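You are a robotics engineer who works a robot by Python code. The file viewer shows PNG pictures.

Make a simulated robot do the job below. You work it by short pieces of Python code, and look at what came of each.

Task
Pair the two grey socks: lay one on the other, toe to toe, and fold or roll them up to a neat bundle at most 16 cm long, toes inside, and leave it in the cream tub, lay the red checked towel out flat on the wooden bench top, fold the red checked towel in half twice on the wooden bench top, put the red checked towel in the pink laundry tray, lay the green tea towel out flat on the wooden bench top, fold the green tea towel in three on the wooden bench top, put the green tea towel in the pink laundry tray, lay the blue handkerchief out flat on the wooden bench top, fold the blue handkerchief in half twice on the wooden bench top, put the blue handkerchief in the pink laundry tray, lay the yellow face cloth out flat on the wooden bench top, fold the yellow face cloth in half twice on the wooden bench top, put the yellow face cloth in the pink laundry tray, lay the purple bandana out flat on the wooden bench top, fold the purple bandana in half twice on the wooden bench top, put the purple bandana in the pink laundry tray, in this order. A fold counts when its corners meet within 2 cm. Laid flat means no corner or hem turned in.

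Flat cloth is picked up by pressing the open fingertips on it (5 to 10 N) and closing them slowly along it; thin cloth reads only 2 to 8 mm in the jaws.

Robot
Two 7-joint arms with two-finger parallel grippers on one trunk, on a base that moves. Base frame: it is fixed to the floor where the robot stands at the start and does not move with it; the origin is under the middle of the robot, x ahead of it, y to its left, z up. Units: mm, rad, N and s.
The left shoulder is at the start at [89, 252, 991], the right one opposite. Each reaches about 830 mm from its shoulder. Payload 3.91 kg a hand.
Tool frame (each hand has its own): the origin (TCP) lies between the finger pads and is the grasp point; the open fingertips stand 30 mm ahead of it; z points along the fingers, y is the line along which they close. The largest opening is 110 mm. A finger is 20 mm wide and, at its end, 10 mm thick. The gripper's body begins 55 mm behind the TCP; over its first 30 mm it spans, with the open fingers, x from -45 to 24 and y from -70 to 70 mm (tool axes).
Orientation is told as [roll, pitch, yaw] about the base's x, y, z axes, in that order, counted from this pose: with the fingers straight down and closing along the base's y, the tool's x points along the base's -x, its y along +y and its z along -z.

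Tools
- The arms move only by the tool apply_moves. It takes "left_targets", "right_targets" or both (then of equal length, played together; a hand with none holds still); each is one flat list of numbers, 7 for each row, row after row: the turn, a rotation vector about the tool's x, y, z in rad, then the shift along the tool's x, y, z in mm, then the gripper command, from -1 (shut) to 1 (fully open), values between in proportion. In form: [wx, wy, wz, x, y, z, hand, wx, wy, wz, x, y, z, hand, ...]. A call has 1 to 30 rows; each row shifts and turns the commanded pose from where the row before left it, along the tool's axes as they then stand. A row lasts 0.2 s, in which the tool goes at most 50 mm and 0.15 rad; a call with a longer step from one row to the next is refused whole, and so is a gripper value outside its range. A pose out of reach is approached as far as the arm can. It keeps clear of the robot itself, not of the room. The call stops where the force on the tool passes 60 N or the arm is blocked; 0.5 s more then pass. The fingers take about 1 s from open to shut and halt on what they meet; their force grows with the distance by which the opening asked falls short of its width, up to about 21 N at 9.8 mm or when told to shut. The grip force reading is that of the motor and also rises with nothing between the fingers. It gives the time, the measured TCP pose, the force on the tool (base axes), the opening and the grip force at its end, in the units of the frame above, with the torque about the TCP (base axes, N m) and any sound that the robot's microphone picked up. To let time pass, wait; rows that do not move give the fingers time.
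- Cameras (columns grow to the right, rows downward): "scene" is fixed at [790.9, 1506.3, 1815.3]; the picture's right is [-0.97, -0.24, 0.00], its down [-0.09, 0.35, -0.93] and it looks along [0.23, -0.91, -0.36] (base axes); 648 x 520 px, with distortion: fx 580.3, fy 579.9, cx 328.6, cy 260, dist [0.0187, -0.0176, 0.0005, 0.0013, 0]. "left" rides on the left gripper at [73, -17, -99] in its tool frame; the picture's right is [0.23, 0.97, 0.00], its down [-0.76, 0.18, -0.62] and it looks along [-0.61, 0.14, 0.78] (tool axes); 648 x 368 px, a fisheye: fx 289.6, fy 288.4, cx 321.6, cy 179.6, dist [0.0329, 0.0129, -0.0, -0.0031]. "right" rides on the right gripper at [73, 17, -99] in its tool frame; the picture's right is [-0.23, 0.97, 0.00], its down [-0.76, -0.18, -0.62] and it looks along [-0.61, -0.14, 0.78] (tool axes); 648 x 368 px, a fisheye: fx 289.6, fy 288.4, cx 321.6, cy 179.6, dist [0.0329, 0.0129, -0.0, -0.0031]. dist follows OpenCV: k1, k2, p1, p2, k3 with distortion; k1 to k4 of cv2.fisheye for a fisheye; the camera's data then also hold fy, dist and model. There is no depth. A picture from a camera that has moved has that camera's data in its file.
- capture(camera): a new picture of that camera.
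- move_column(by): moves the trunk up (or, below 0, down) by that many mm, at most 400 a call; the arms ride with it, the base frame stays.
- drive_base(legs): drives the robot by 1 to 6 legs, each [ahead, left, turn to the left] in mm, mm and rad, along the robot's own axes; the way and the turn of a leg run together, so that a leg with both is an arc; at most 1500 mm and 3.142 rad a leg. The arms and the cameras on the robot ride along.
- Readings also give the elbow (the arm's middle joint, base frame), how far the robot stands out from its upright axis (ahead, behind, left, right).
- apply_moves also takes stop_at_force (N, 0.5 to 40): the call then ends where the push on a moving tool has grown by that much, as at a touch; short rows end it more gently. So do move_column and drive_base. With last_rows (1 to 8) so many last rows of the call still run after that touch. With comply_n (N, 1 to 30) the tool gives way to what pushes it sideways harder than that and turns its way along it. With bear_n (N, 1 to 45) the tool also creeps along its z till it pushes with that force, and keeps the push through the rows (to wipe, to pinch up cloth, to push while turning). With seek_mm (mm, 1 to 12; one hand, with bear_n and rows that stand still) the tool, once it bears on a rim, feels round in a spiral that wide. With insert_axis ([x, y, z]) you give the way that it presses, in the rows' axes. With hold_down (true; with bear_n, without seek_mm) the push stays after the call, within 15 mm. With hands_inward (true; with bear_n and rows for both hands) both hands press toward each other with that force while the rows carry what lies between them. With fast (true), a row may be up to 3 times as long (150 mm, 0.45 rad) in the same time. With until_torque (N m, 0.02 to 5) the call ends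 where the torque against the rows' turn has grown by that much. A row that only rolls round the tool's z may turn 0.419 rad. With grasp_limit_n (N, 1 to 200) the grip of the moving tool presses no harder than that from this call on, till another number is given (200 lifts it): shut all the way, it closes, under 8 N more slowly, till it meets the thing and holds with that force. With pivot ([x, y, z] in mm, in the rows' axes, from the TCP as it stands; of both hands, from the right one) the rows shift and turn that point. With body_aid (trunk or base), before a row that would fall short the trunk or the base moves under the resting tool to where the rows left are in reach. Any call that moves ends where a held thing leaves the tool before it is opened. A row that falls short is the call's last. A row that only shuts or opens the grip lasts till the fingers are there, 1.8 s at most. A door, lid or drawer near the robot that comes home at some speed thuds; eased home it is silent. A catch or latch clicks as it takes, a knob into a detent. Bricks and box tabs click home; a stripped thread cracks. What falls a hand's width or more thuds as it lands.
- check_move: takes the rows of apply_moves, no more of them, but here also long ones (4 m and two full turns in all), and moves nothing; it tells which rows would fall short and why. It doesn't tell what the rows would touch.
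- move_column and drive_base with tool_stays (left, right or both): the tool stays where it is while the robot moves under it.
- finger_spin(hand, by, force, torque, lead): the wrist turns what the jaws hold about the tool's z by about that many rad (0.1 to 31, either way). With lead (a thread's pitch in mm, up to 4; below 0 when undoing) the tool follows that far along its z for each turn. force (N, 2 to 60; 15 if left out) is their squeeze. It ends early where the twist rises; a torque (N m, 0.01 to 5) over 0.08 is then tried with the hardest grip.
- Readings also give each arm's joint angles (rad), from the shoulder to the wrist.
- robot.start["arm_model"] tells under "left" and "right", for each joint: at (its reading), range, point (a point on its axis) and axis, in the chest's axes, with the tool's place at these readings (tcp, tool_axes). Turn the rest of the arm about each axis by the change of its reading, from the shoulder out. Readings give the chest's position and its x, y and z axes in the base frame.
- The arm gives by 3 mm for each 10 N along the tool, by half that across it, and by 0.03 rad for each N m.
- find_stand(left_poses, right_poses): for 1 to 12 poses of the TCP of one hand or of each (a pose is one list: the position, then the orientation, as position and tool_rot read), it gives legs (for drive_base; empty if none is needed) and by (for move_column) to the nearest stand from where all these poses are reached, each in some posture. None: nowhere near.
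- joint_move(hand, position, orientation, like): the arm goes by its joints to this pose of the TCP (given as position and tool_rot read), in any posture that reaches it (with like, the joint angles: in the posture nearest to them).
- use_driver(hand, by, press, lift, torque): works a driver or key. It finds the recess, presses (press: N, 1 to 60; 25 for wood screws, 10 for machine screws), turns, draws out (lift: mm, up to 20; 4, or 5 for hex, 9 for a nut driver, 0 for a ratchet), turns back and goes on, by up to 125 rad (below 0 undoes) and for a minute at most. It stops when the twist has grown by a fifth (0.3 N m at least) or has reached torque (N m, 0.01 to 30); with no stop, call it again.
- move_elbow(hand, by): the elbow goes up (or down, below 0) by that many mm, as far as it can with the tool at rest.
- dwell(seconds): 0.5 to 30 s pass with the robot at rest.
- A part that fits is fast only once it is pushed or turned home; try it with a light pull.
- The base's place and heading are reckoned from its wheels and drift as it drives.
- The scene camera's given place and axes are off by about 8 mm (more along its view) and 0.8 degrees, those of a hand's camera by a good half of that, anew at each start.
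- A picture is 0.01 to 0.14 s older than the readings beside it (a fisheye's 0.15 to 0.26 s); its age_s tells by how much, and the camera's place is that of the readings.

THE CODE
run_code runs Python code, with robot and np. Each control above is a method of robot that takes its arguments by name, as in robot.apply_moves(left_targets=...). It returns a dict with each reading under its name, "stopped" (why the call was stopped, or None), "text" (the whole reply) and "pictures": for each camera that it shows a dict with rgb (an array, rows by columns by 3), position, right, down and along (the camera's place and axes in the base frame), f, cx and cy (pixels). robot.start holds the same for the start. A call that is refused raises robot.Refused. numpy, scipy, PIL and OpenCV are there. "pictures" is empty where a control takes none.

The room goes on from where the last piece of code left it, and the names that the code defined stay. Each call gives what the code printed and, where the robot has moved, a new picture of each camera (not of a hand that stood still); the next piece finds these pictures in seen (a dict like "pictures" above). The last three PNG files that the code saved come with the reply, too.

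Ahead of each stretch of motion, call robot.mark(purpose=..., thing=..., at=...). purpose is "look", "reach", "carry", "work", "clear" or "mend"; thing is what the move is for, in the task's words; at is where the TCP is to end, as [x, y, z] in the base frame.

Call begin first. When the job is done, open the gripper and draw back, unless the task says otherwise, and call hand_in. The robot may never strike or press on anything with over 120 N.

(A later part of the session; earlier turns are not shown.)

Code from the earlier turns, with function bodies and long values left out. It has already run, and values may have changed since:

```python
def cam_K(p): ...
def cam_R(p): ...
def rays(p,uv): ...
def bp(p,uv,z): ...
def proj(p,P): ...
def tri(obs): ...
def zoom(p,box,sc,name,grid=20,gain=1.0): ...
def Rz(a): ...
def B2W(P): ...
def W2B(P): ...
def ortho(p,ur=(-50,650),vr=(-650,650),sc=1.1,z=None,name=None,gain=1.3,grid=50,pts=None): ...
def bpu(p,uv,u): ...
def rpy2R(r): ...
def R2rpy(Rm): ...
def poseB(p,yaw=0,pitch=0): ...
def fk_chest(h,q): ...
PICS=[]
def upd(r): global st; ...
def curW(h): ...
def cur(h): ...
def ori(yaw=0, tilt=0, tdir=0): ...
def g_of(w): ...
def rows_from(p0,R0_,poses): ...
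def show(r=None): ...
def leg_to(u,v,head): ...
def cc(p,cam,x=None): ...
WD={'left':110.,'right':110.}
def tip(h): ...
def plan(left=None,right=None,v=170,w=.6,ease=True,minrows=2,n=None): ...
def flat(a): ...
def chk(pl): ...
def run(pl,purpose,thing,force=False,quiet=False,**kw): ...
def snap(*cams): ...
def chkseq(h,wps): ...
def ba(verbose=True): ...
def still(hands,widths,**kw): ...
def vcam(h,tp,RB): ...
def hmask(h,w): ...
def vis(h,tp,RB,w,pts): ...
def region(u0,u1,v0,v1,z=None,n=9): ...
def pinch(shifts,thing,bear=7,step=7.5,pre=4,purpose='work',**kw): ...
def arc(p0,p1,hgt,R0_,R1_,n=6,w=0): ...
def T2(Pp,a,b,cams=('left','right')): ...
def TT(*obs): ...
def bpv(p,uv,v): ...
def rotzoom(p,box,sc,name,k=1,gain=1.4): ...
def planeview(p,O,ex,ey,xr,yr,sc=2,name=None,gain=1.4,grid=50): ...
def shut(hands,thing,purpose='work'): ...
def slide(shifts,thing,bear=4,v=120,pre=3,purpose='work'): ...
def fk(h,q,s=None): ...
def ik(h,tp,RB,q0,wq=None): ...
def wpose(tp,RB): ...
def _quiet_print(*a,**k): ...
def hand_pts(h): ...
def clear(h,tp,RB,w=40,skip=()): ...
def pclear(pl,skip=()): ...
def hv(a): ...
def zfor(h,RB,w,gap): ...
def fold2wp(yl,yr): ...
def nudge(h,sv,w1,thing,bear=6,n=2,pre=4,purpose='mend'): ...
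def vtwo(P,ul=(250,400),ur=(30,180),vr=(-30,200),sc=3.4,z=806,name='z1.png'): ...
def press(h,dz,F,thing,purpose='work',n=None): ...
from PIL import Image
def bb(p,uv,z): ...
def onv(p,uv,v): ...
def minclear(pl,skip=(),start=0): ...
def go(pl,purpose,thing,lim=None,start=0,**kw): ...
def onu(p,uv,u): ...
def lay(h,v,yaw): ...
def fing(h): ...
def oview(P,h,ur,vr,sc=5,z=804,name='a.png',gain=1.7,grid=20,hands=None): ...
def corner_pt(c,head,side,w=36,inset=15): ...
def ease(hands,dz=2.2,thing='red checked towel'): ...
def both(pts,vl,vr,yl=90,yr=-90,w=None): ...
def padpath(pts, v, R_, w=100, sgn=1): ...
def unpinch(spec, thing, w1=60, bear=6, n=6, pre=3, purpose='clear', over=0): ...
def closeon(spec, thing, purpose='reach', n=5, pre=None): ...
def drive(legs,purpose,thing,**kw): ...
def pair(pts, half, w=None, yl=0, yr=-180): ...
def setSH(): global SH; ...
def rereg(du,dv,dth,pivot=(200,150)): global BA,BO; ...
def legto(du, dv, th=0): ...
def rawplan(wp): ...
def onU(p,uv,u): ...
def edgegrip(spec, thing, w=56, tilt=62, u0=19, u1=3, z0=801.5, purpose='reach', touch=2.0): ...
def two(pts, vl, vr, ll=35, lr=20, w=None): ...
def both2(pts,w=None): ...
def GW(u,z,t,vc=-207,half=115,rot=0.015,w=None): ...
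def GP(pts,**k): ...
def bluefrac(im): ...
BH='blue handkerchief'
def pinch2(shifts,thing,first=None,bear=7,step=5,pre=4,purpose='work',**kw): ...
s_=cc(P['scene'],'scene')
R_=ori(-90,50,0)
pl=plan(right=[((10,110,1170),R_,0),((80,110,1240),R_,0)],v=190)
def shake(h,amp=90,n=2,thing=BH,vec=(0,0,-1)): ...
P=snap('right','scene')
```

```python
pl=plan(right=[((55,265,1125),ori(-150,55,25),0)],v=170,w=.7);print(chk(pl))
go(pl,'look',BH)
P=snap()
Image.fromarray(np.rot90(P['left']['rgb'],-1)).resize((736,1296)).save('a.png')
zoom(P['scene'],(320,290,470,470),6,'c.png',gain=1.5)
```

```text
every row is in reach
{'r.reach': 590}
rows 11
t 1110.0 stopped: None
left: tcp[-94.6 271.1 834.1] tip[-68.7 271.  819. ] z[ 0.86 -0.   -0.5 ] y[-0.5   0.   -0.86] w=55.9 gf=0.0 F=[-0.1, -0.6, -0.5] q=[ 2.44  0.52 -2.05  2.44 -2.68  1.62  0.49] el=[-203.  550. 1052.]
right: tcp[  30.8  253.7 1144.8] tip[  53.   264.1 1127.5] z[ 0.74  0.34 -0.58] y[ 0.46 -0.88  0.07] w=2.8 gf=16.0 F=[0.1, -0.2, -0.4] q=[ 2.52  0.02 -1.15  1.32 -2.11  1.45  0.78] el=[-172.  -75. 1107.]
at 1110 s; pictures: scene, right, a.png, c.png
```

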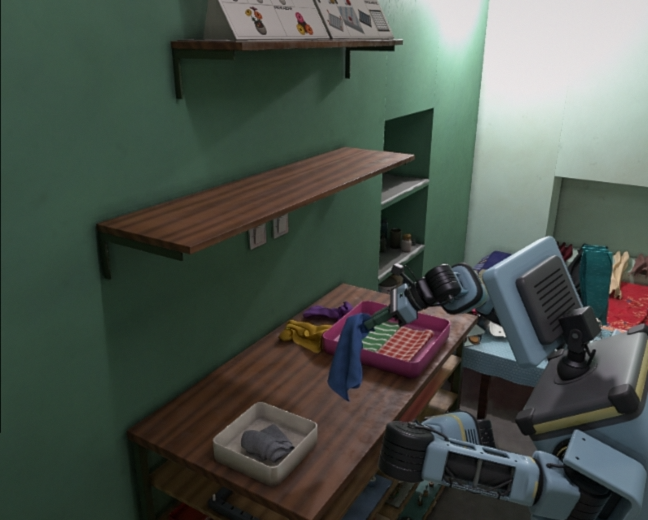

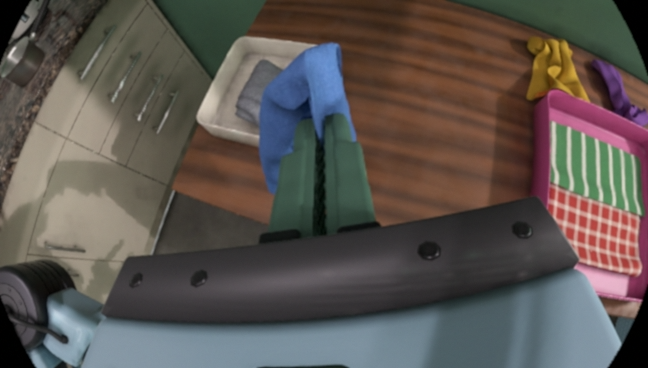

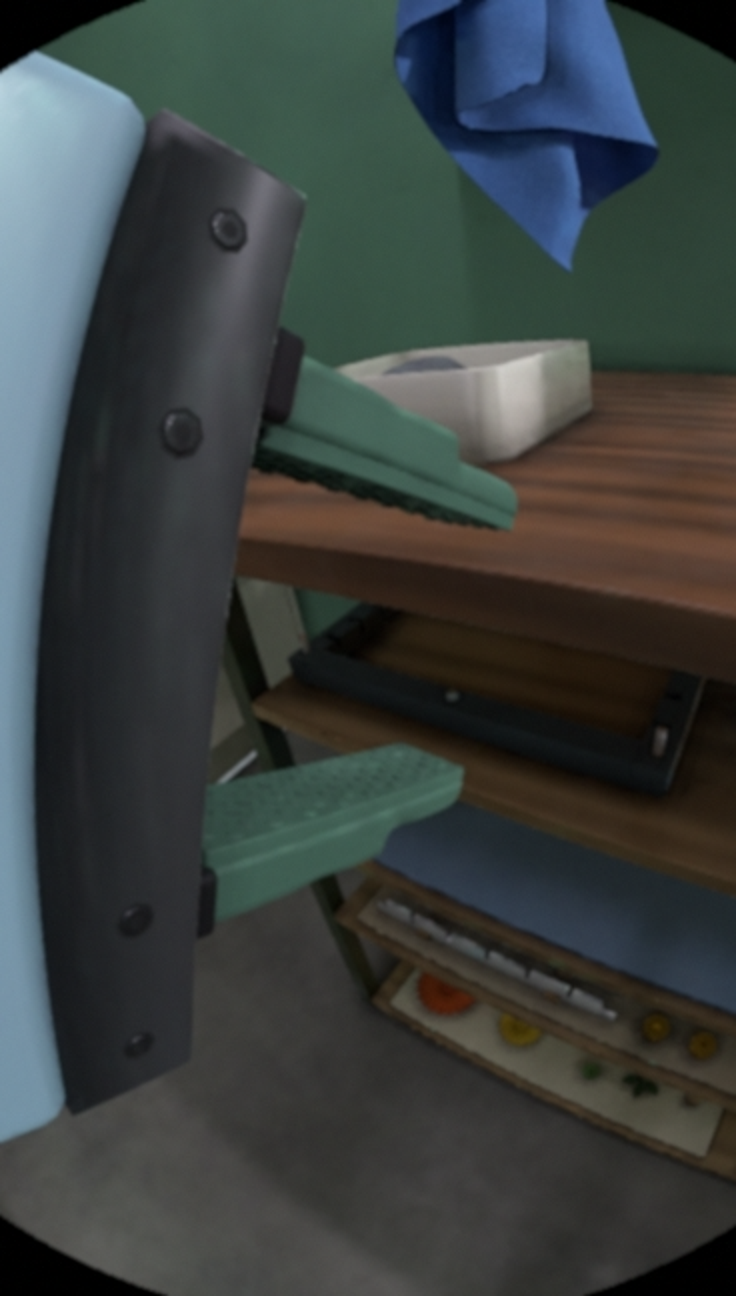

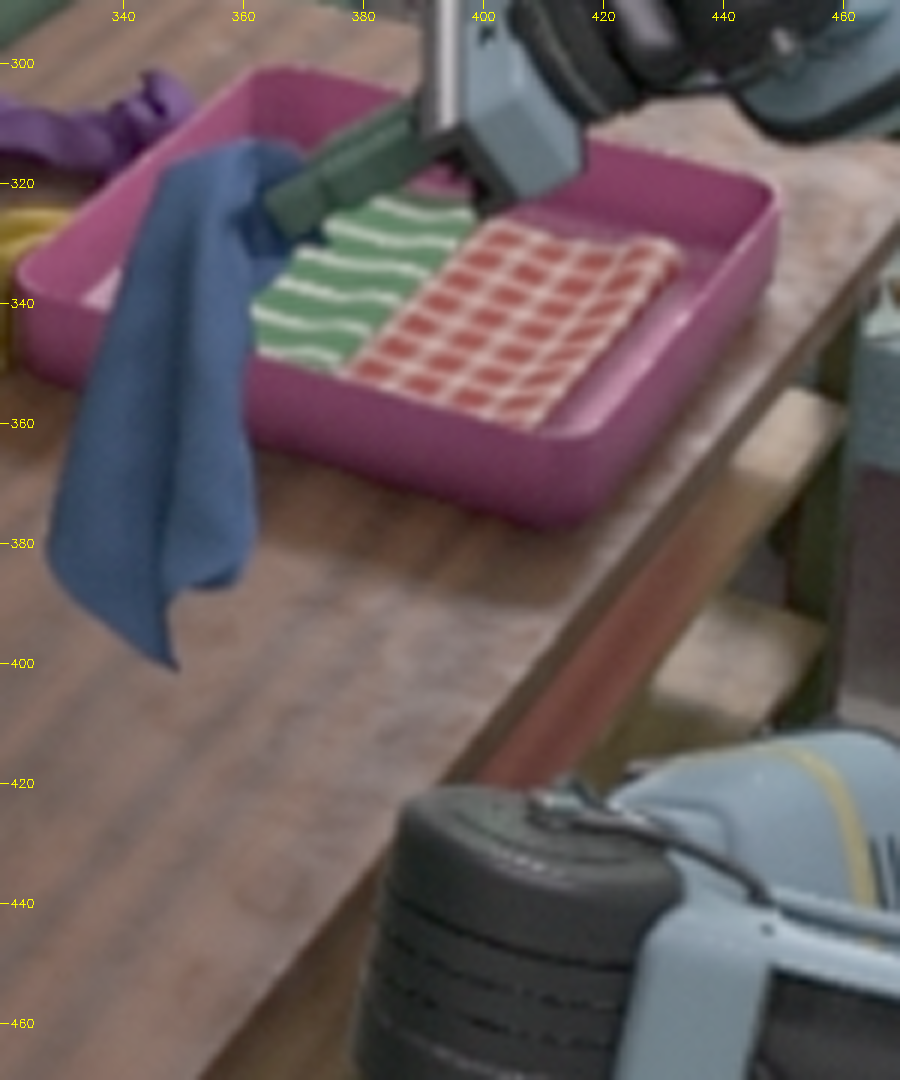

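```python
print(TT((P['left'],'left',(135,82)),(P['scene'],'scene',(349,401))))
l_=cc(P['left'],'left')
print('edge',[bb(l_,q,801) for q in((272,245),(290,130),(306,5))])
zoom(P['left'],(0,20,160,190),6,'a.png',gain=1.8)
```

```text
(array([ 87., 287., 916.]), [9.3, 9.3])
edge [array([ -6., 437., 801.]), array([ -4., 302., 801.]), array([  7., 214., 801.])]
at 1110 s; pictures: a.png
```

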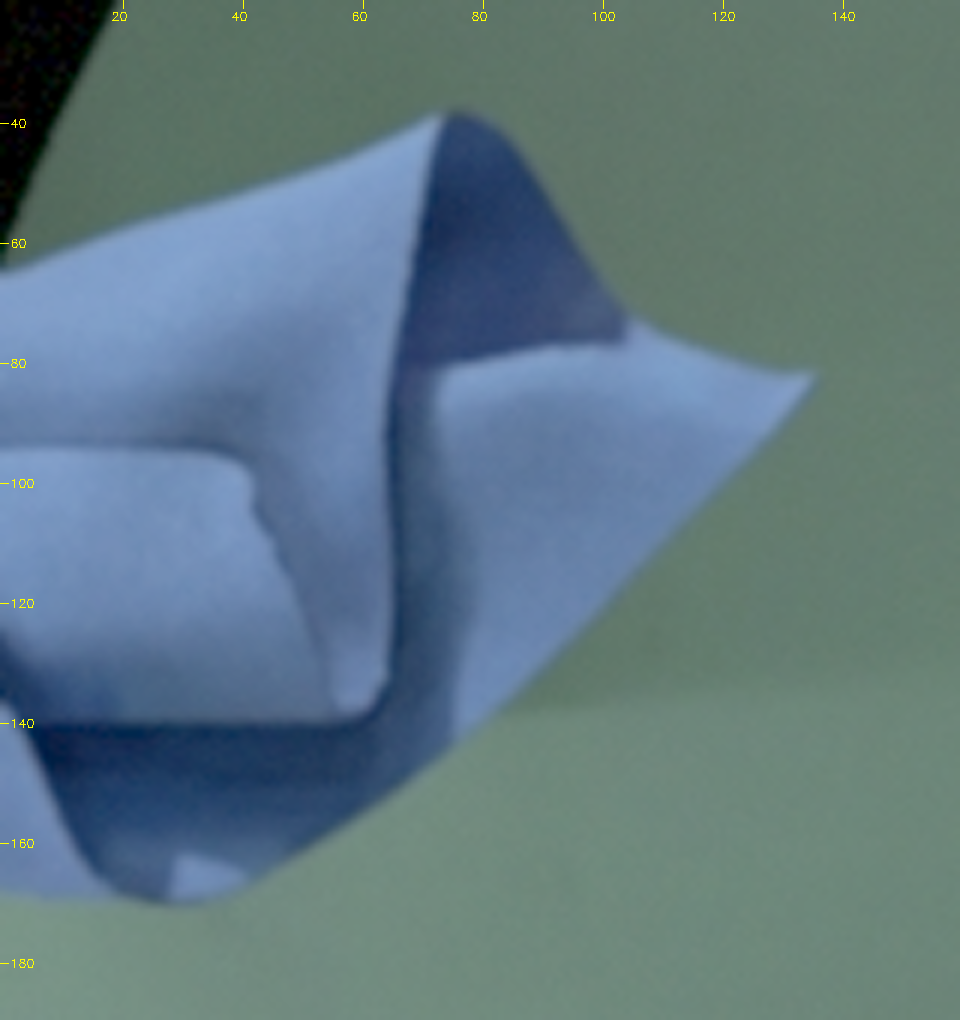

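```python
R_=ori(-178,48,18)
pl=plan(right=[((-15,165,1110),ori(-165,50,22),0),((-55,112,1055),R_,0),((-52,105,985),R_,0),((45,110,962),R_,0),((118,115,900),R_,0),((145,117,866),R_,0)],v=160,w=.7);print(chk(pl))
go(pl,'work',BH)
pl=plan(left=[((-72,165,815),ori(90,60,0),56)],v=150);print(chk(pl))
go(pl,'reach',BH,lim=dict(ftip=-40))
P=snap()
Image.fromarray(np.rot90(P['left']['rgb'],-1)).resize((736,1296)).save('a.png')
zoom(P['scene'],(320,290,470,470),6,'c.png',gain=1.5)
```

```text
every row is in reach
{'r.reach': 532, 'r.ftip': 55.8}
rows 18
t 1116.1 stopped: None
left: tcp[-94.7 271.2 834.2] tip[-68.7 271.1 819.1] z[ 0.86 -0.   -0.5 ] y[-0.5   0.01 -0.86] w=55.9 gf=0.0 F=[0.5, 1.0, -0.1] q=[ 2.44  0.52 -2.06  2.44 -2.69  1.62  0.49] el=[-203.  550. 1052.]
right: tcp[126.7 108.9 886.6] tip[147.9 115.7 866.5] z[ 0.71  0.23 -0.67] y[ 0.12 -0.97 -0.2 ] w=2.8 gf=16.4 F=[-0.1, 0.3, 0.4] q=[ 2.08  0.39 -1.34  1.52 -2.32  1.18  1.17] el=[-165. -197.  961.]
every row is in reach
{'l.reach': 334, 'l.ftip': -18.9}
rows 6
t 1117.7 stopped: None
left: tcp[-97.4 163.  832.3] tip[-71.4 163.  817.4] z[ 0.87 -0.   -0.5 ] y[-0.5  -0.   -0.87] w=55.9 gf=0.1 F=[-0.8, -0.5, 0.1] q=[ 2.42  0.14 -1.97  2.22 -2.52  1.71  0.6 ] el=[-165.  428. 1055.]
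right: tcp[126.8 108.8 886.7] tip[147.9 115.7 866.6] z[ 0.71  0.23 -0.67] y[ 0.12 -0.97 -0.2 ] w=2.8 gf=16.4 F=[0.7, -0.2, 0.3] q=[ 2.09  0.39 -1.34  1.52 -2.32  1.18  1.17] el=[-164. -199.  963.]
at 1118 s; pictures: scene, right, left, a.png, c.png
```

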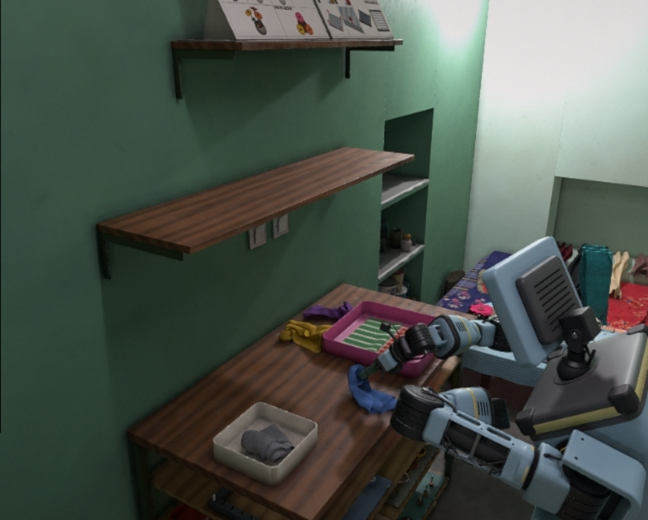

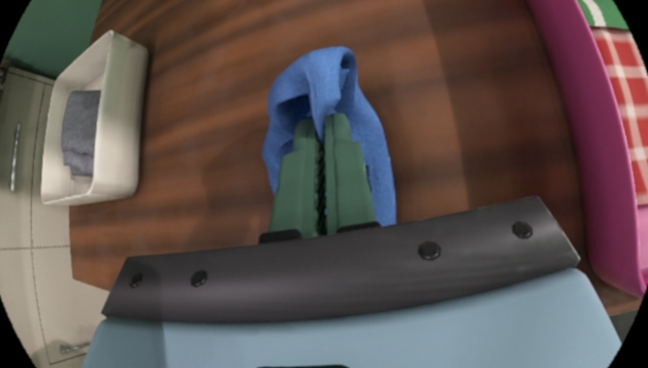

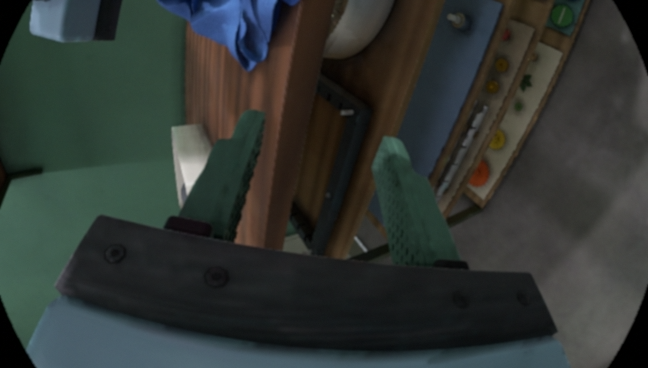

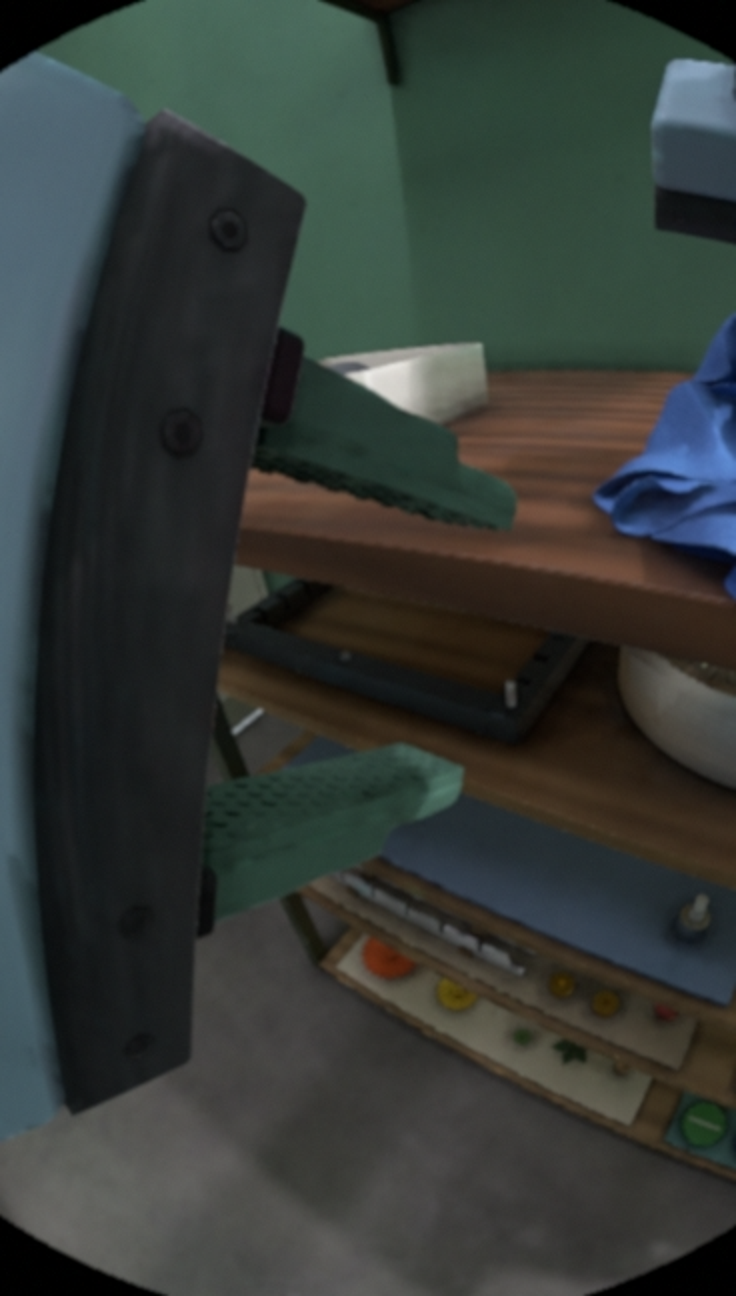

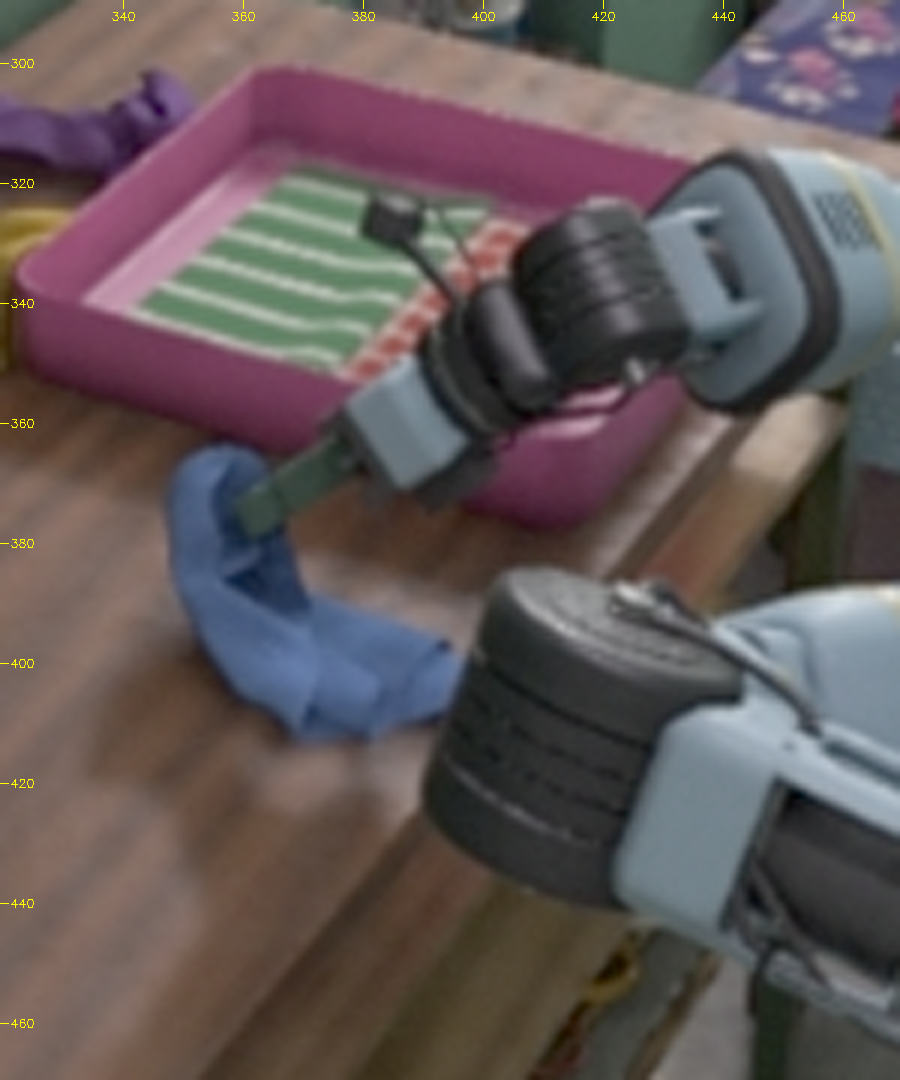

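```python
print(bb(cc(P['left'],'left'),(298,2),801))
pl=plan(left=[((-62,100,822),ori(90,58,0),56)],v=150);print(chk(pl))
go(pl,'reach',BH,lim=dict(ftip=-40))
P=snap()
Image.fromarray(np.rot90(P['left']['rgb'],-1)[100:420]).resize((1104,960)).save('a.png')
oview(P,'left',(-60,200),(20,240),sc=4,z=803,name='b.png',grid=20)
```

```text
[ 13. 107. 801.]
every row is in reach
{'l.reach': 389, 'l.ftip': -15.9}
rows 4
t 1118.9 stopped: None
left: tcp[-88.1 102.5 836.2] tip[-62.7 102.6 820.3] z[ 0.85  0.   -0.53] y[-0.53 -0.   -0.85] w=55.9 gf=0.1 F=[0.3, -0.3, 0.1] q=[ 2.4  -0.   -1.88  2.02 -2.44  1.69  0.52] el=[-165.  375. 1046.]
right: tcp[126.6 109.  886.8] tip[147.8 115.9 866.7] z[ 0.71  0.23 -0.67] y[ 0.12 -0.97 -0.2 ] w=2.8 gf=16.4 F=[0.6, 0.5, -0.2] q=[ 2.09  0.39 -1.34  1.52 -2.32  1.18  1.17] el=[-164. -199.  963.]
at 1119 s; pictures: scene, left, a.png, b.png
```

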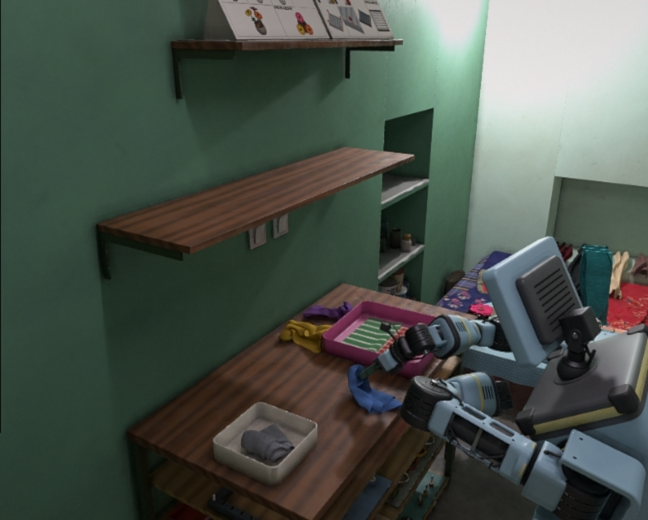

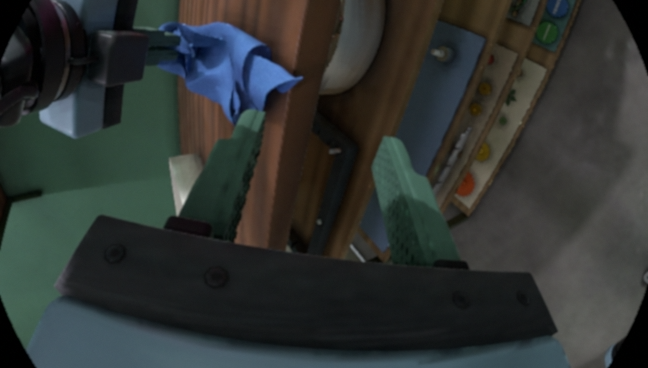

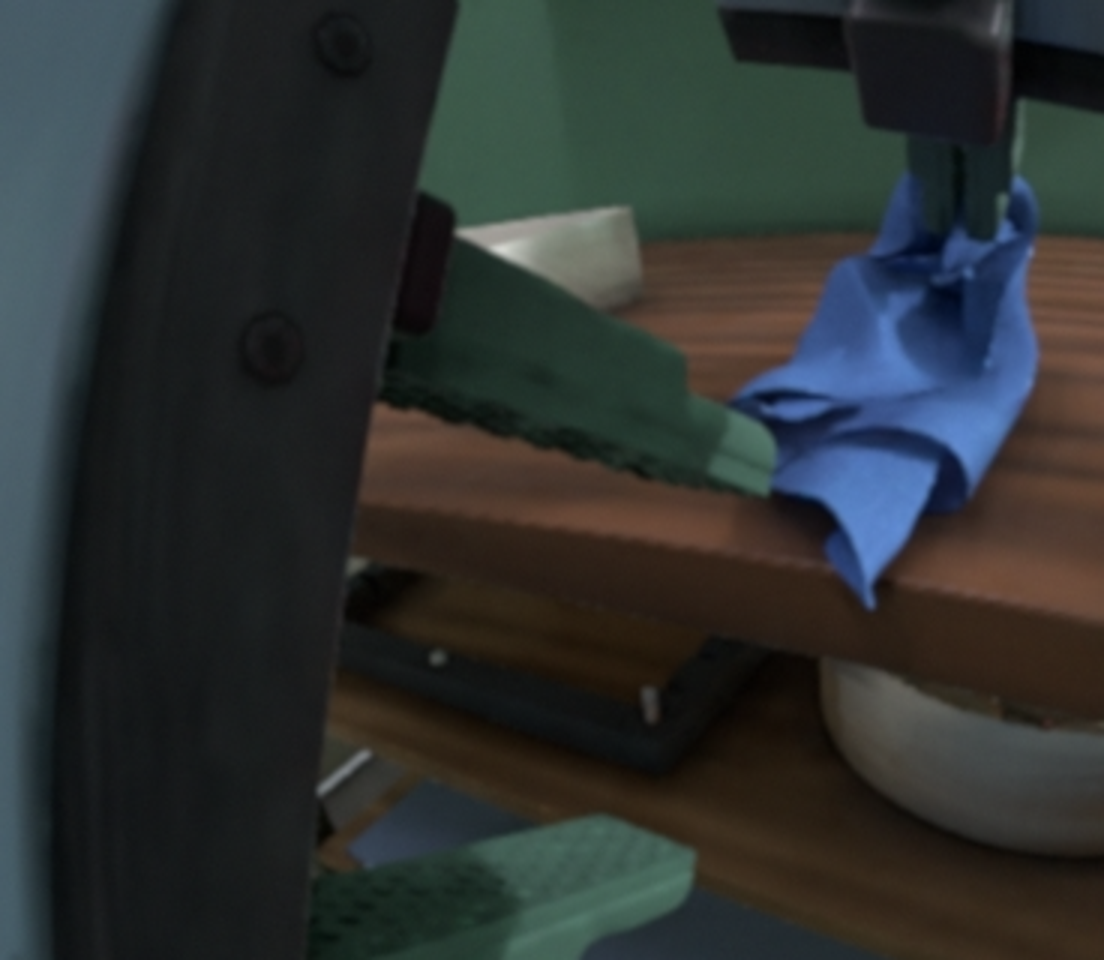

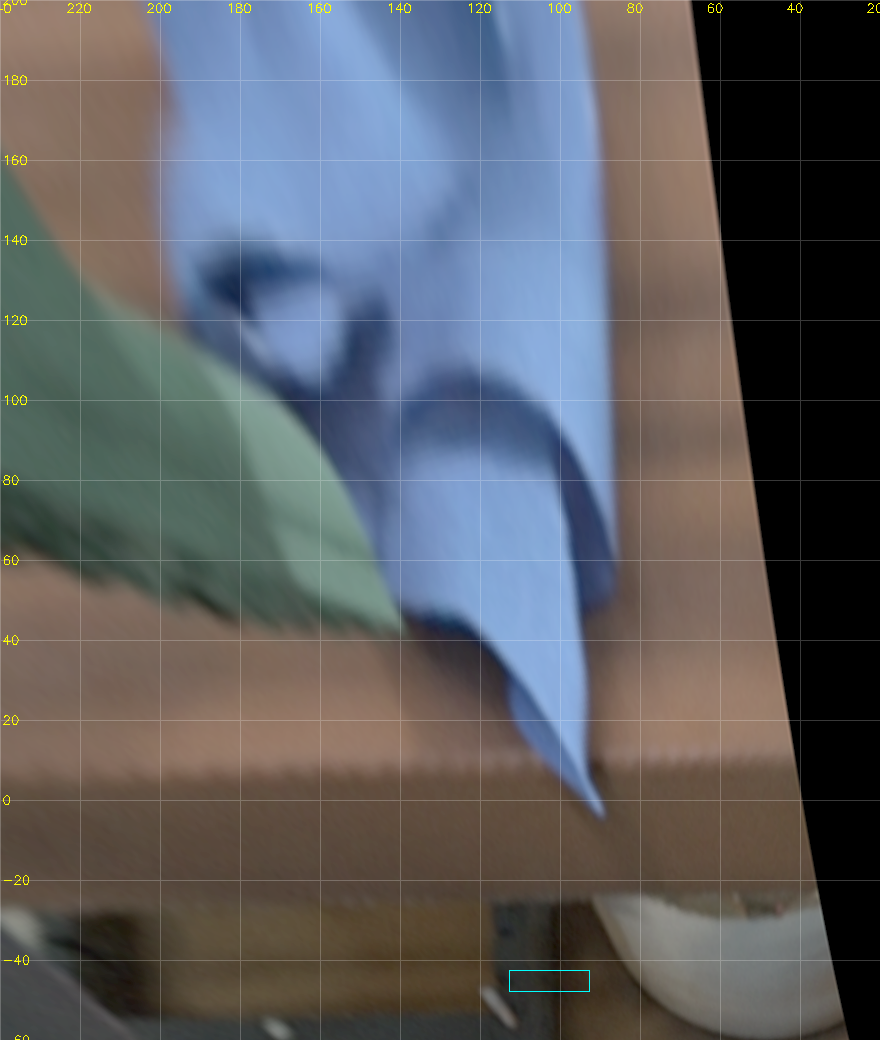

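```python
zoom(P['left'],(200,20,320,130),9,'a.png',gain=1.6,grid=10)
Image.open('a.png').rotate(-90,expand=True).save('a.png')
zoom(P['scene'],(340,355,410,425),12,'c.png',gain=1.6,grid=10)
print(TT((P['left'],'left',(303,77)),(P['scene'],'scene',(401,409))))
```

```text
(array([ 12.,  93., 799.]), [6.0, 6.0])
at 1119 s; pictures: a.png, c.png
```

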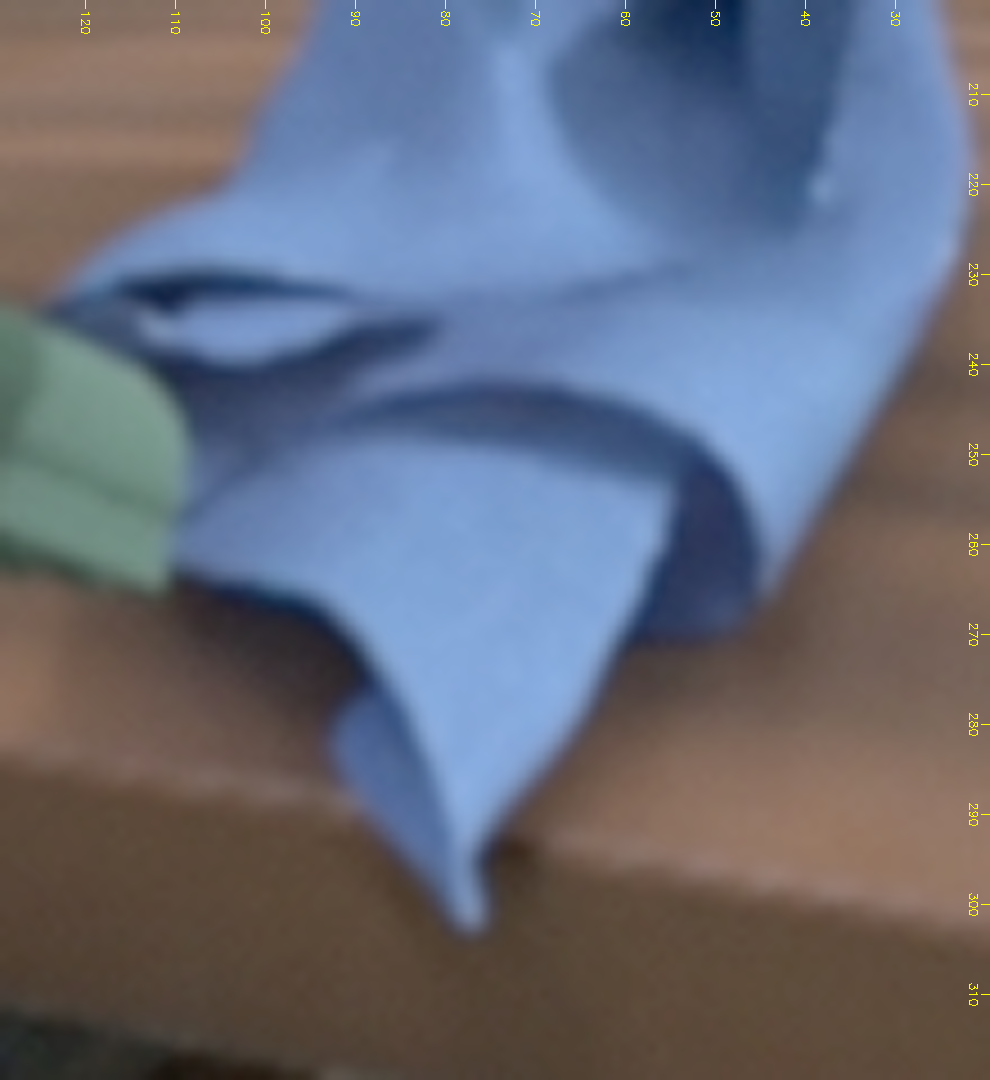

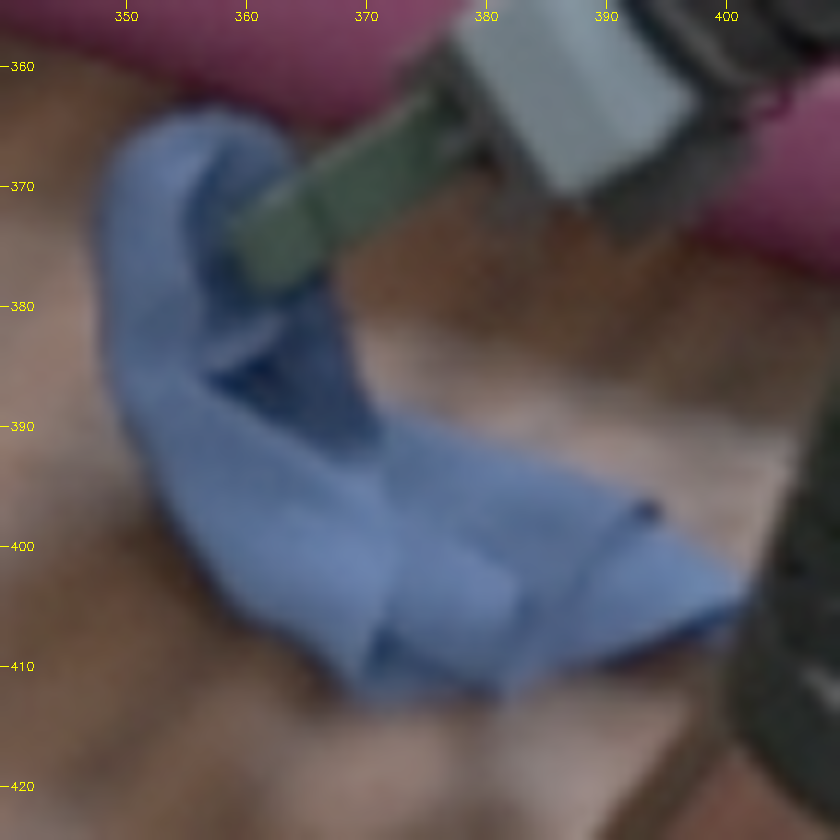

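```python
R_=ori(-172,50,20)
pl=plan(right=[((125,120,930),None,0),((80,125,1060),R_,0),((50,130,1200),R_,0)],
        left=[((-70,110,826),ori(90,62,0),56),((-50,135,865),ori(90,92,0),56),((20,150,915),ori(90,122,0),56)],v=150,w=.6);print(chk(pl))
go(pl,'mend',BH,lim=dict(ftip=-40))
P=snap()
Image.fromarray(np.rot90(P['left']['rgb'],-1)).resize((736,1296)).save('a.png')
zoom(P['scene'],(320,260,470,440),6,'c.png',gain=1.5)
```

```text
left hand would fall short: row 9, 10, 11, 12, 13, 14 (row 9: the arm would meet the robot's body; short by 3.0 mm and 0.035 rad; another posture of the arm reaches the last pose; with body_aid the robot looks for a place from which the rows are in reach)
{'l.reach': 453, 'l.bench': 27, 'l.ftip': -12.9, 'r.reach': 539}
CHECK: left hand would fall short: row 9, 10, 11, 12, 13, 14 (row 9: the arm would meet the robot's body; short by 3.0 mm and 0.035 rad; another posture of the arm reaches the last pose; with body_aid the robot looks for a place from which the rows are in reach)
Traceback (most recent call last):
  File "code444", line 4, in <module>
    go(pl,'mend',BH,lim=dict(ftip=-40))
    ~~^^^^^^^^^^^^^^^^^^^^^^^^^^^^^^^^^
  File "code257", line 15, in go
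    return run(pl,purpose,thing,**kw)
  File "code15", line 45, in run
    if not force: raise RuntimeError('not in reach')
                  ^^^^^^^^^^^^^^^^^^^^^^^^^^^^^^^^^^
RuntimeError: not in reach
at 1119 s; pictures: scene
```

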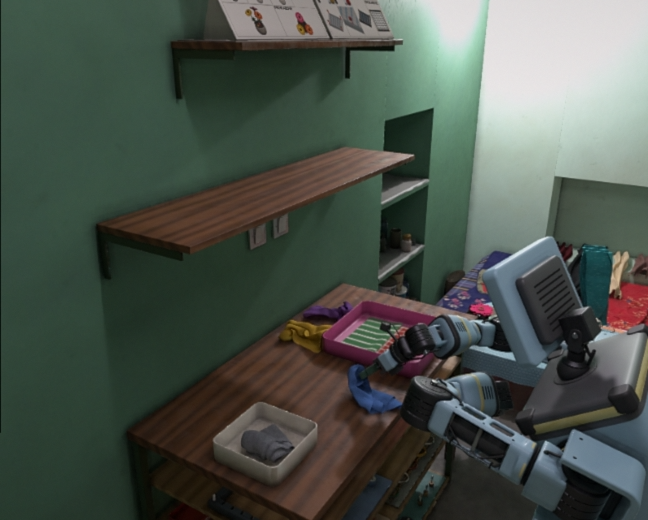

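```python
for v_,td in((220,0),(220,-30),(260,-30),(220,-50),(280,0)):
    pl=plan(left=[((-70,130,830),ori(90+td*.2,62,td*.2),56),((-40,v_-30,880),ori(90+td*.6,92,td*.6),56),((40,v_,940),ori(90+td,122,td),56),((60,v_,1000),ori(90+td,128,td),56)],v=150,w=.6)
    print(v_,td,chk(pl),minclear(pl))
```

```text
220 0 left hand would fall short: row 9, 10, 11, 12 (row 9: joint 3, 5, 6 at its end (1 is at the shoulder); short by 16.0 mm and 0.07 rad; another posture of the arm reaches the last pose; with body_aid the robot looks for a place from which the rows are in reach) {('left', 'reach'): 437, ('left', 'bench'): 33, ('left', 'ftip'): -10.9}
220 -30 left hand would fall short: row 6, 7, 8, 9, 10, 11, 12, 13, 14 (row 6: joint 3, 5 at its end (1 is at the shoulder); short by 7.0 mm and 0.052 rad; another posture of the arm reaches the last pose; with body_aid the robot looks for a place from which the rows are in reach) {('left', 'reach'): 430, ('left', 'bench'): 21, ('left', 'ftip'): -11.1}
260 -30 left hand would fall short: row 6, 7, 8, 9, 10, 11, 12, 13, 14 (row 6: joint 3, 5 at its end (1 is at the shoulder); short by 24.0 mm and 0.122 rad; another posture of the arm reaches the last pose; with body_aid the robot looks for a place from which the rows are in reach) {('left', 'reach'): 423, ('left', 'bench'): 21, ('left', 'ftip'): -11.1}
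220 -50 left hand would fall short: row 5, 6, 7, 8, 9, 10, 11, 12, 13, 14, 15 (row 5: joint 1, 5 at its end (1 is at the shoulder); short by 4.0 mm and 0.035 rad; another posture of the arm reaches the last pose; with body_aid the robot looks for a place from which the rows are in reach) {('left', 'reach'): 459, ('left', 'bench'): 8, ('left', 'ftip'): -11.8}
280 0 left hand would fall short: row 7, 8, 9, 10, 11, 12, 14 (row 7: joint 3, 5 at its end (1 is at the shoulder); short by 5.0 mm and 0.035 rad; another posture of the arm reaches the last pose; with body_aid the robot looks for a place from which the rows are in reach) {('left', 'reach'): 416, ('left', 'bench'): 33, ('left', 'ftip'): -10.8}
at 1119 s; pictures: scene
```

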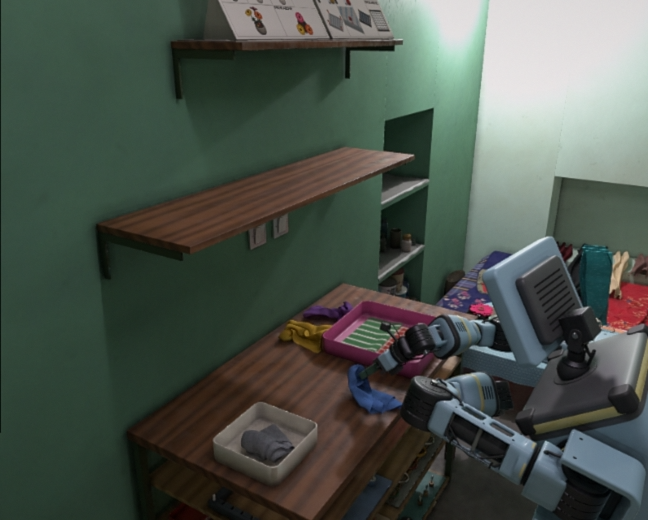

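```python
import itertools
for (u_,z_),v_,td,tl in itertools.product(((60,1000),(160,1000),(60,1110),(150,1110)),(180,280),(0,-25),(120,)):
    pl=plan(left=[((-60,140,850),ori(90,62,0),56),((u_-40,v_-10,z_-60),ori(90+td*.6,80,td*.6),56),((u_,v_,z_),ori(90+td,tl,td),56)],v=200,w=.7)
    print(u_,z_,v_,td,pl['N'],chk(pl)[:130])
print([ (j['range']) for j in robot.start['arm_model']['left']['joints']] if 'joints' in robot.start['arm_model']['left'] else robot.start['arm_model']['left'])
```

```text
60 1000 180 0 11 left hand would fall short: row 10 (row 10: joint 3, 5 at its end (1 is at the shoulder); short by 4.0 mm and 0.052 rad; another p
60 1000 180 -25 11 left hand would fall short: row 6, 7, 8, 9, 10 (row 6: joint 5 at its end (1 is at the shoulder); short by 16.0 mm and 0.122 rad; 
60 1000 280 0 13 left hand would fall short: row 9, 10, 11, 12 (row 9: joint 1, 5 at its end (1 is at the shoulder); short by 11.0 mm and 0.105 rad
60 1000 280 -25 13 left hand would fall short: row 6, 7, 8, 9, 10, 11, 12 (row 6: joint 5 at its end (1 is at the shoulder); short by 18.0 mm and 0.0
160 1000 180 0 14 left hand would fall short: row 7, 8, 13 (row 7: the arm would meet the other arm; short by 23.0 mm and 0.035 rad; the last pose i
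160 1000 180 -25 14 left hand would fall short: row 8, 9, 10, 11, 12, 13 (row 8: joint 5 at its end (1 is at the shoulder); short by 16.0 mm and 0.07 
160 1000 280 0 14 left hand would fall short: row 10, 11, 12, 13 (row 10: joint 3, 5 at its end (1 is at the shoulder); short by 14.0 mm and 0.14 ra
160 1000 280 -25 15 left hand would fall short: row 8, 9, 10, 11, 12, 13, 14 (row 8: joint 5 at its end (1 is at the shoulder); short by 32.0 mm and 0
60 1110 180 0 14 left hand would fall short: row 12, 13 (row 12: joint 1, 5 at its end (1 is at the shoulder); short by 5.0 mm and 0.07 rad; anothe
60 1110 180 -25 14 left hand would fall short: row 10, 11, 12, 13 (row 10: joint 5 at its end (1 is at the shoulder); short by 13.0 mm and 0.122 rad;
60 1110 280 0 14 left hand would fall short: row 11, 12, 13 (row 11: joint 1, 5 at its end (1 is at the shoulder); short by 10.0 mm and 0.122 rad; 
60 1110 280 -25 15 left hand would fall short: row 11, 12, 13, 14 (row 11: joint 5 at its end (1 is at the shoulder); short by 13.0 mm and 0.122 rad;
150 1110 180 0 15 left hand would fall short: row 14 (row 14: joint 1, 3, 5 at its end (1 is at the shoulder); short by 3.0 mm and 0.052 rad; the la
150 1110 180 -25 15 left hand would fall short: row 11, 12, 13, 14 (row 11: joint 5 at its end (1 is at the shoulder); short by 16.0 mm and 0.14 rad; 
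150 1110 280 0 16 left hand would fall short: row 13, 14, 15 (row 13: joint 1, 5 at its end (1 is at the shoulder); short by 10.0 mm and 0.122 rad; 
150 1110 280 -25 16 left hand would fall short: row 12, 13, 14, 15 (row 12: joint 5 at its end (1 is at the shoulder); short by 13.0 mm and 0.122 rad;
{'at': [2.88101, 0.37821, -1.6057, 1.14878, -1.05261, 2.00992, -2.26422], 'range': [[-1.15192, 2.96706], [-0.40143, 2.56563], [-2.56563, 2.56563], [0.03491, 2.51327], [-2.86234, 2.86234], [-2.00713, 2.00713], [-3.00197, 3.00197]], 'point': [[20.0, 182.0, 0.0], [20.0, 252.0, 0.0], [43.9, 288.9, 89.7], [103.6, 347.0, 309.3], [129.7, 300.1, 396.9], [174.7, 154.7, 540.0], [207.2, 154.7, 495.6]], 'axis': [[0.0, -1.0, 0.0], [-0.9662, 0.0, 0.2577], [-0.2394, -0.3693, -0.898], [0.9623, 0.0324, -0.2699], [-0.2155, 0.6961, -0.6849], [0.6206, 0.6391, 0.4543], [-0.5908, 0.0001, 0.8068]], 'slides': [False, False, False, False, False, False, False], 'tcp': [287.0, 154.7, 386.7], 'tool_axes': [[-0.8068, 0.0, -0.5908], [0.0001, 1.0, -0.0001], [0.5908, -0.0001, -0.8068]]}
at 1119 s; pictures: scene
```

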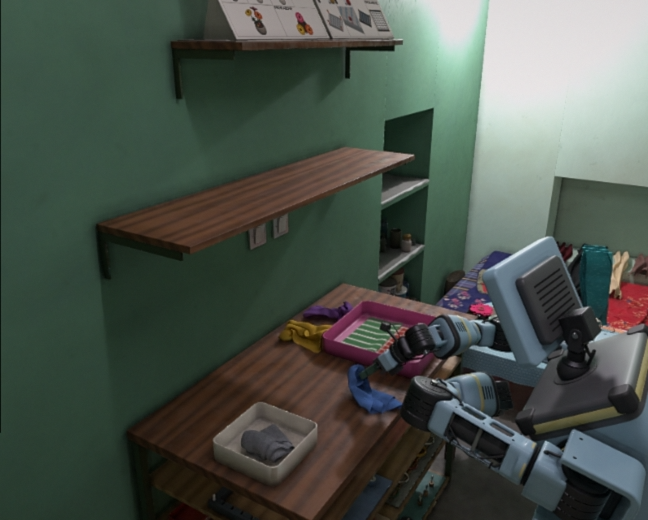

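```python
for (u_,z_),v_,td,tl in itertools.product(((60,1000),(90,1050)),(170,230),(10,25),(118,130)):
    pl=plan(left=[((-60,140,850),ori(90,62,0),56),((u_-40,v_-10,z_-80),ori(90+td*.6,90,td*.6),56),((u_-10,v_,z_-50),ori(90+td,tl,td),56),((u_,v_,z_),ori(90+td,tl,td),56)],v=150,w=.5)
    print(u_,z_,v_,td,tl,pl['N'],chk(pl)[:130])
```

```text
60 1000 170 10 118 15 left hand would fall short: row 12 (row 12: the arm would meet the robot's body; short by 8.0 mm and 0.105 rad; the last pose is i
60 1000 170 10 130 17 left hand would fall short: row 12, 13, 14, 15 (row 12: the arm would meet the robot's body; short by 5.0 mm and 0.105 rad; anothe
60 1000 170 25 118 16 left hand would fall short: row 11, 12, 13, 16 (row 11: the arm would meet the robot's body; short by 4.0 mm and 0.052 rad; the la
60 1000 170 25 130 18 left hand would fall short: row 12, 13, 14, 15 (row 12: the arm would meet the robot's body; short by 4.0 mm and 0.105 rad; anothe
60 1000 230 10 118 15 left hand would fall short: row 12 (row 12: joint 3, 5 at its end (1 is at the shoulder); short by 4.0 mm and 0.052 rad; another p
60 1000 230 10 130 17 left hand would fall short: row 12, 13, 14 (row 12: joint 3, 5 at its end (1 is at the shoulder); short by 4.0 mm and 0.087 rad; a
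60 1000 230 25 118 16 left hand would fall short: row 13 (row 13: the arm would meet the robot's body; short by 9.0 mm and 0.105 rad; the last pose is i
60 1000 230 25 130 18 left hand would fall short: row 13, 14, 15 (row 13: the arm would meet the robot's body; short by 5.0 mm and 0.105 rad; another po
90 1050 170 10 118 16 left hand would fall short: row 14, 15, 16 (row 14: the arm would meet the robot's body; short by 9.0 mm and 0.017 rad; the last p
90 1050 170 10 130 18 left hand would fall short: row 14, 15, 17, 18 (row 14: the arm would meet the robot's body; short by 5.0 mm and 0.105 rad; the la
90 1050 170 25 118 16 left hand would fall short: row 7, 8, 9, 10, 11, 12, 13, 14, 15, 16 (row 7: the arm would meet the other arm; short by 4.0 mm and 
90 1050 170 25 130 18 left hand would fall short: row 7, 8, 9, 10, 17, 18 (row 7: the arm would meet the other arm; short by 6.0 mm and 0.017 rad; the l
90 1050 230 10 118 16 every row is in reach
90 1050 230 10 130 18 left hand would fall short: row 14, 15 (row 14: joint 3, 5 at its end (1 is at the shoulder); short by 5.0 mm and 0.087 rad; anoth
90 1050 230 25 118 17 left hand would fall short: row 15, 16, 17 (row 15: the arm would meet the other arm; short by 18.0 mm and 0.017 rad; the last pos
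90 1050 230 25 130 19 left hand would fall short: row 16, 18, 19 (row 16: joint 3, 6 at its end (1 is at the shoulder); short by 7.0 mm and 0.087 rad; t
at 1119 s; pictures: scene
```

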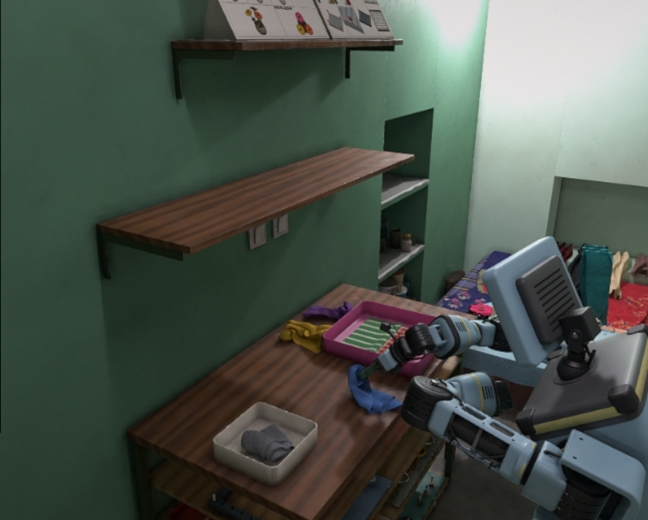

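```python
pl=plan(right=[((130,120,930),ori(-150,46,18),0),((85,135,1070),ori(-80,45,20),0),((60,150,1200),ori(5,45,20),0)],
        left=[((-70,180,880),ori(92,50,-10),50),((-10,280,970),ori(98,55,-50),44),((70,290,1000),ori(100,90,-80),40)],v=150,w=.7);print(chk(pl))
print(minclear(pl))
```

```text
every row is in reach
{('left', 'reach'): 533, ('left', 'ftip'): -7.7, ('right', 'reach'): 571}
at 1119 s; pictures: scene
```

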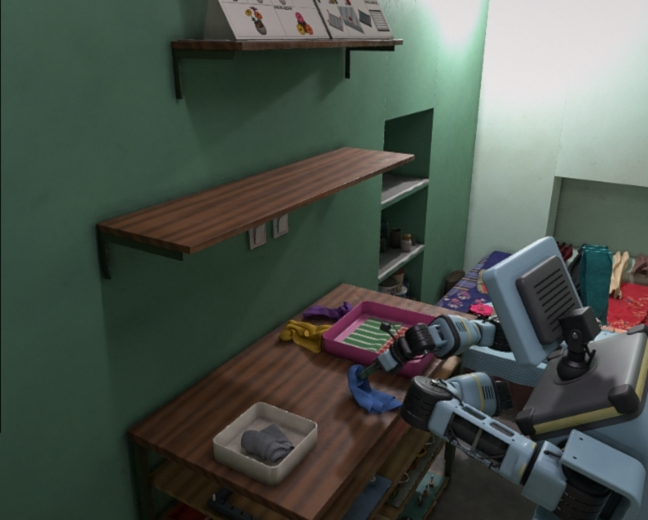

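```python
pl=plan(right=[((130,120,930),ori(-150,46,18),0),((85,135,1070),ori(-80,45,20),0),((60,150,1200),ori(5,45,20),0)],
        left=[((-70,180,880),ori(92,50,-10),50),((-10,280,960),ori(98,55,-50),44),((62,290,985),ori(100,90,-80),40)],v=150,w=.7)
go(pl,'mend',BH,lim=dict(ftip=-40))
P=snap()
Image.fromarray(P['left']['rgb']).resize((1296,736)).save('a.png')
zoom(P['scene'],(310,260,460,440),6,'c.png',gain=1.5)
```

```text
{'l.reach': 525, 'l.ftip': -7.6, 'r.reach': 571}
rows 25
t 1124.4 stopped: None
left: tcp[ 58.5 316.8 985.9] tip[ 63.7 287.3 985.8] z[ 0.17 -0.99 -0.  ] y[-0.99 -0.17  0.  ] w=40.6 gf=0.0 F=[0.1, -0.6, -0.2] q=[ 1.86  0.77 -1.03  1.39 -0.49  0.93 -1.26] el=[-254.  619.  921.]
right: tcp[  38.7  143.5 1219.4] tip[  58.8  150.7 1198.3] z[ 0.67  0.24 -0.7 ] y[-0.16  0.97  0.18] w=2.5 gf=16.4 F=[0.0, 0.5, -0.2] q=[ 2.76  0.18 -1.25  1.14 -1.74  1.56 -2.19] el=[-208. -128. 1179.]
at 1125 s; pictures: scene, right, left, a.png, c.png
```

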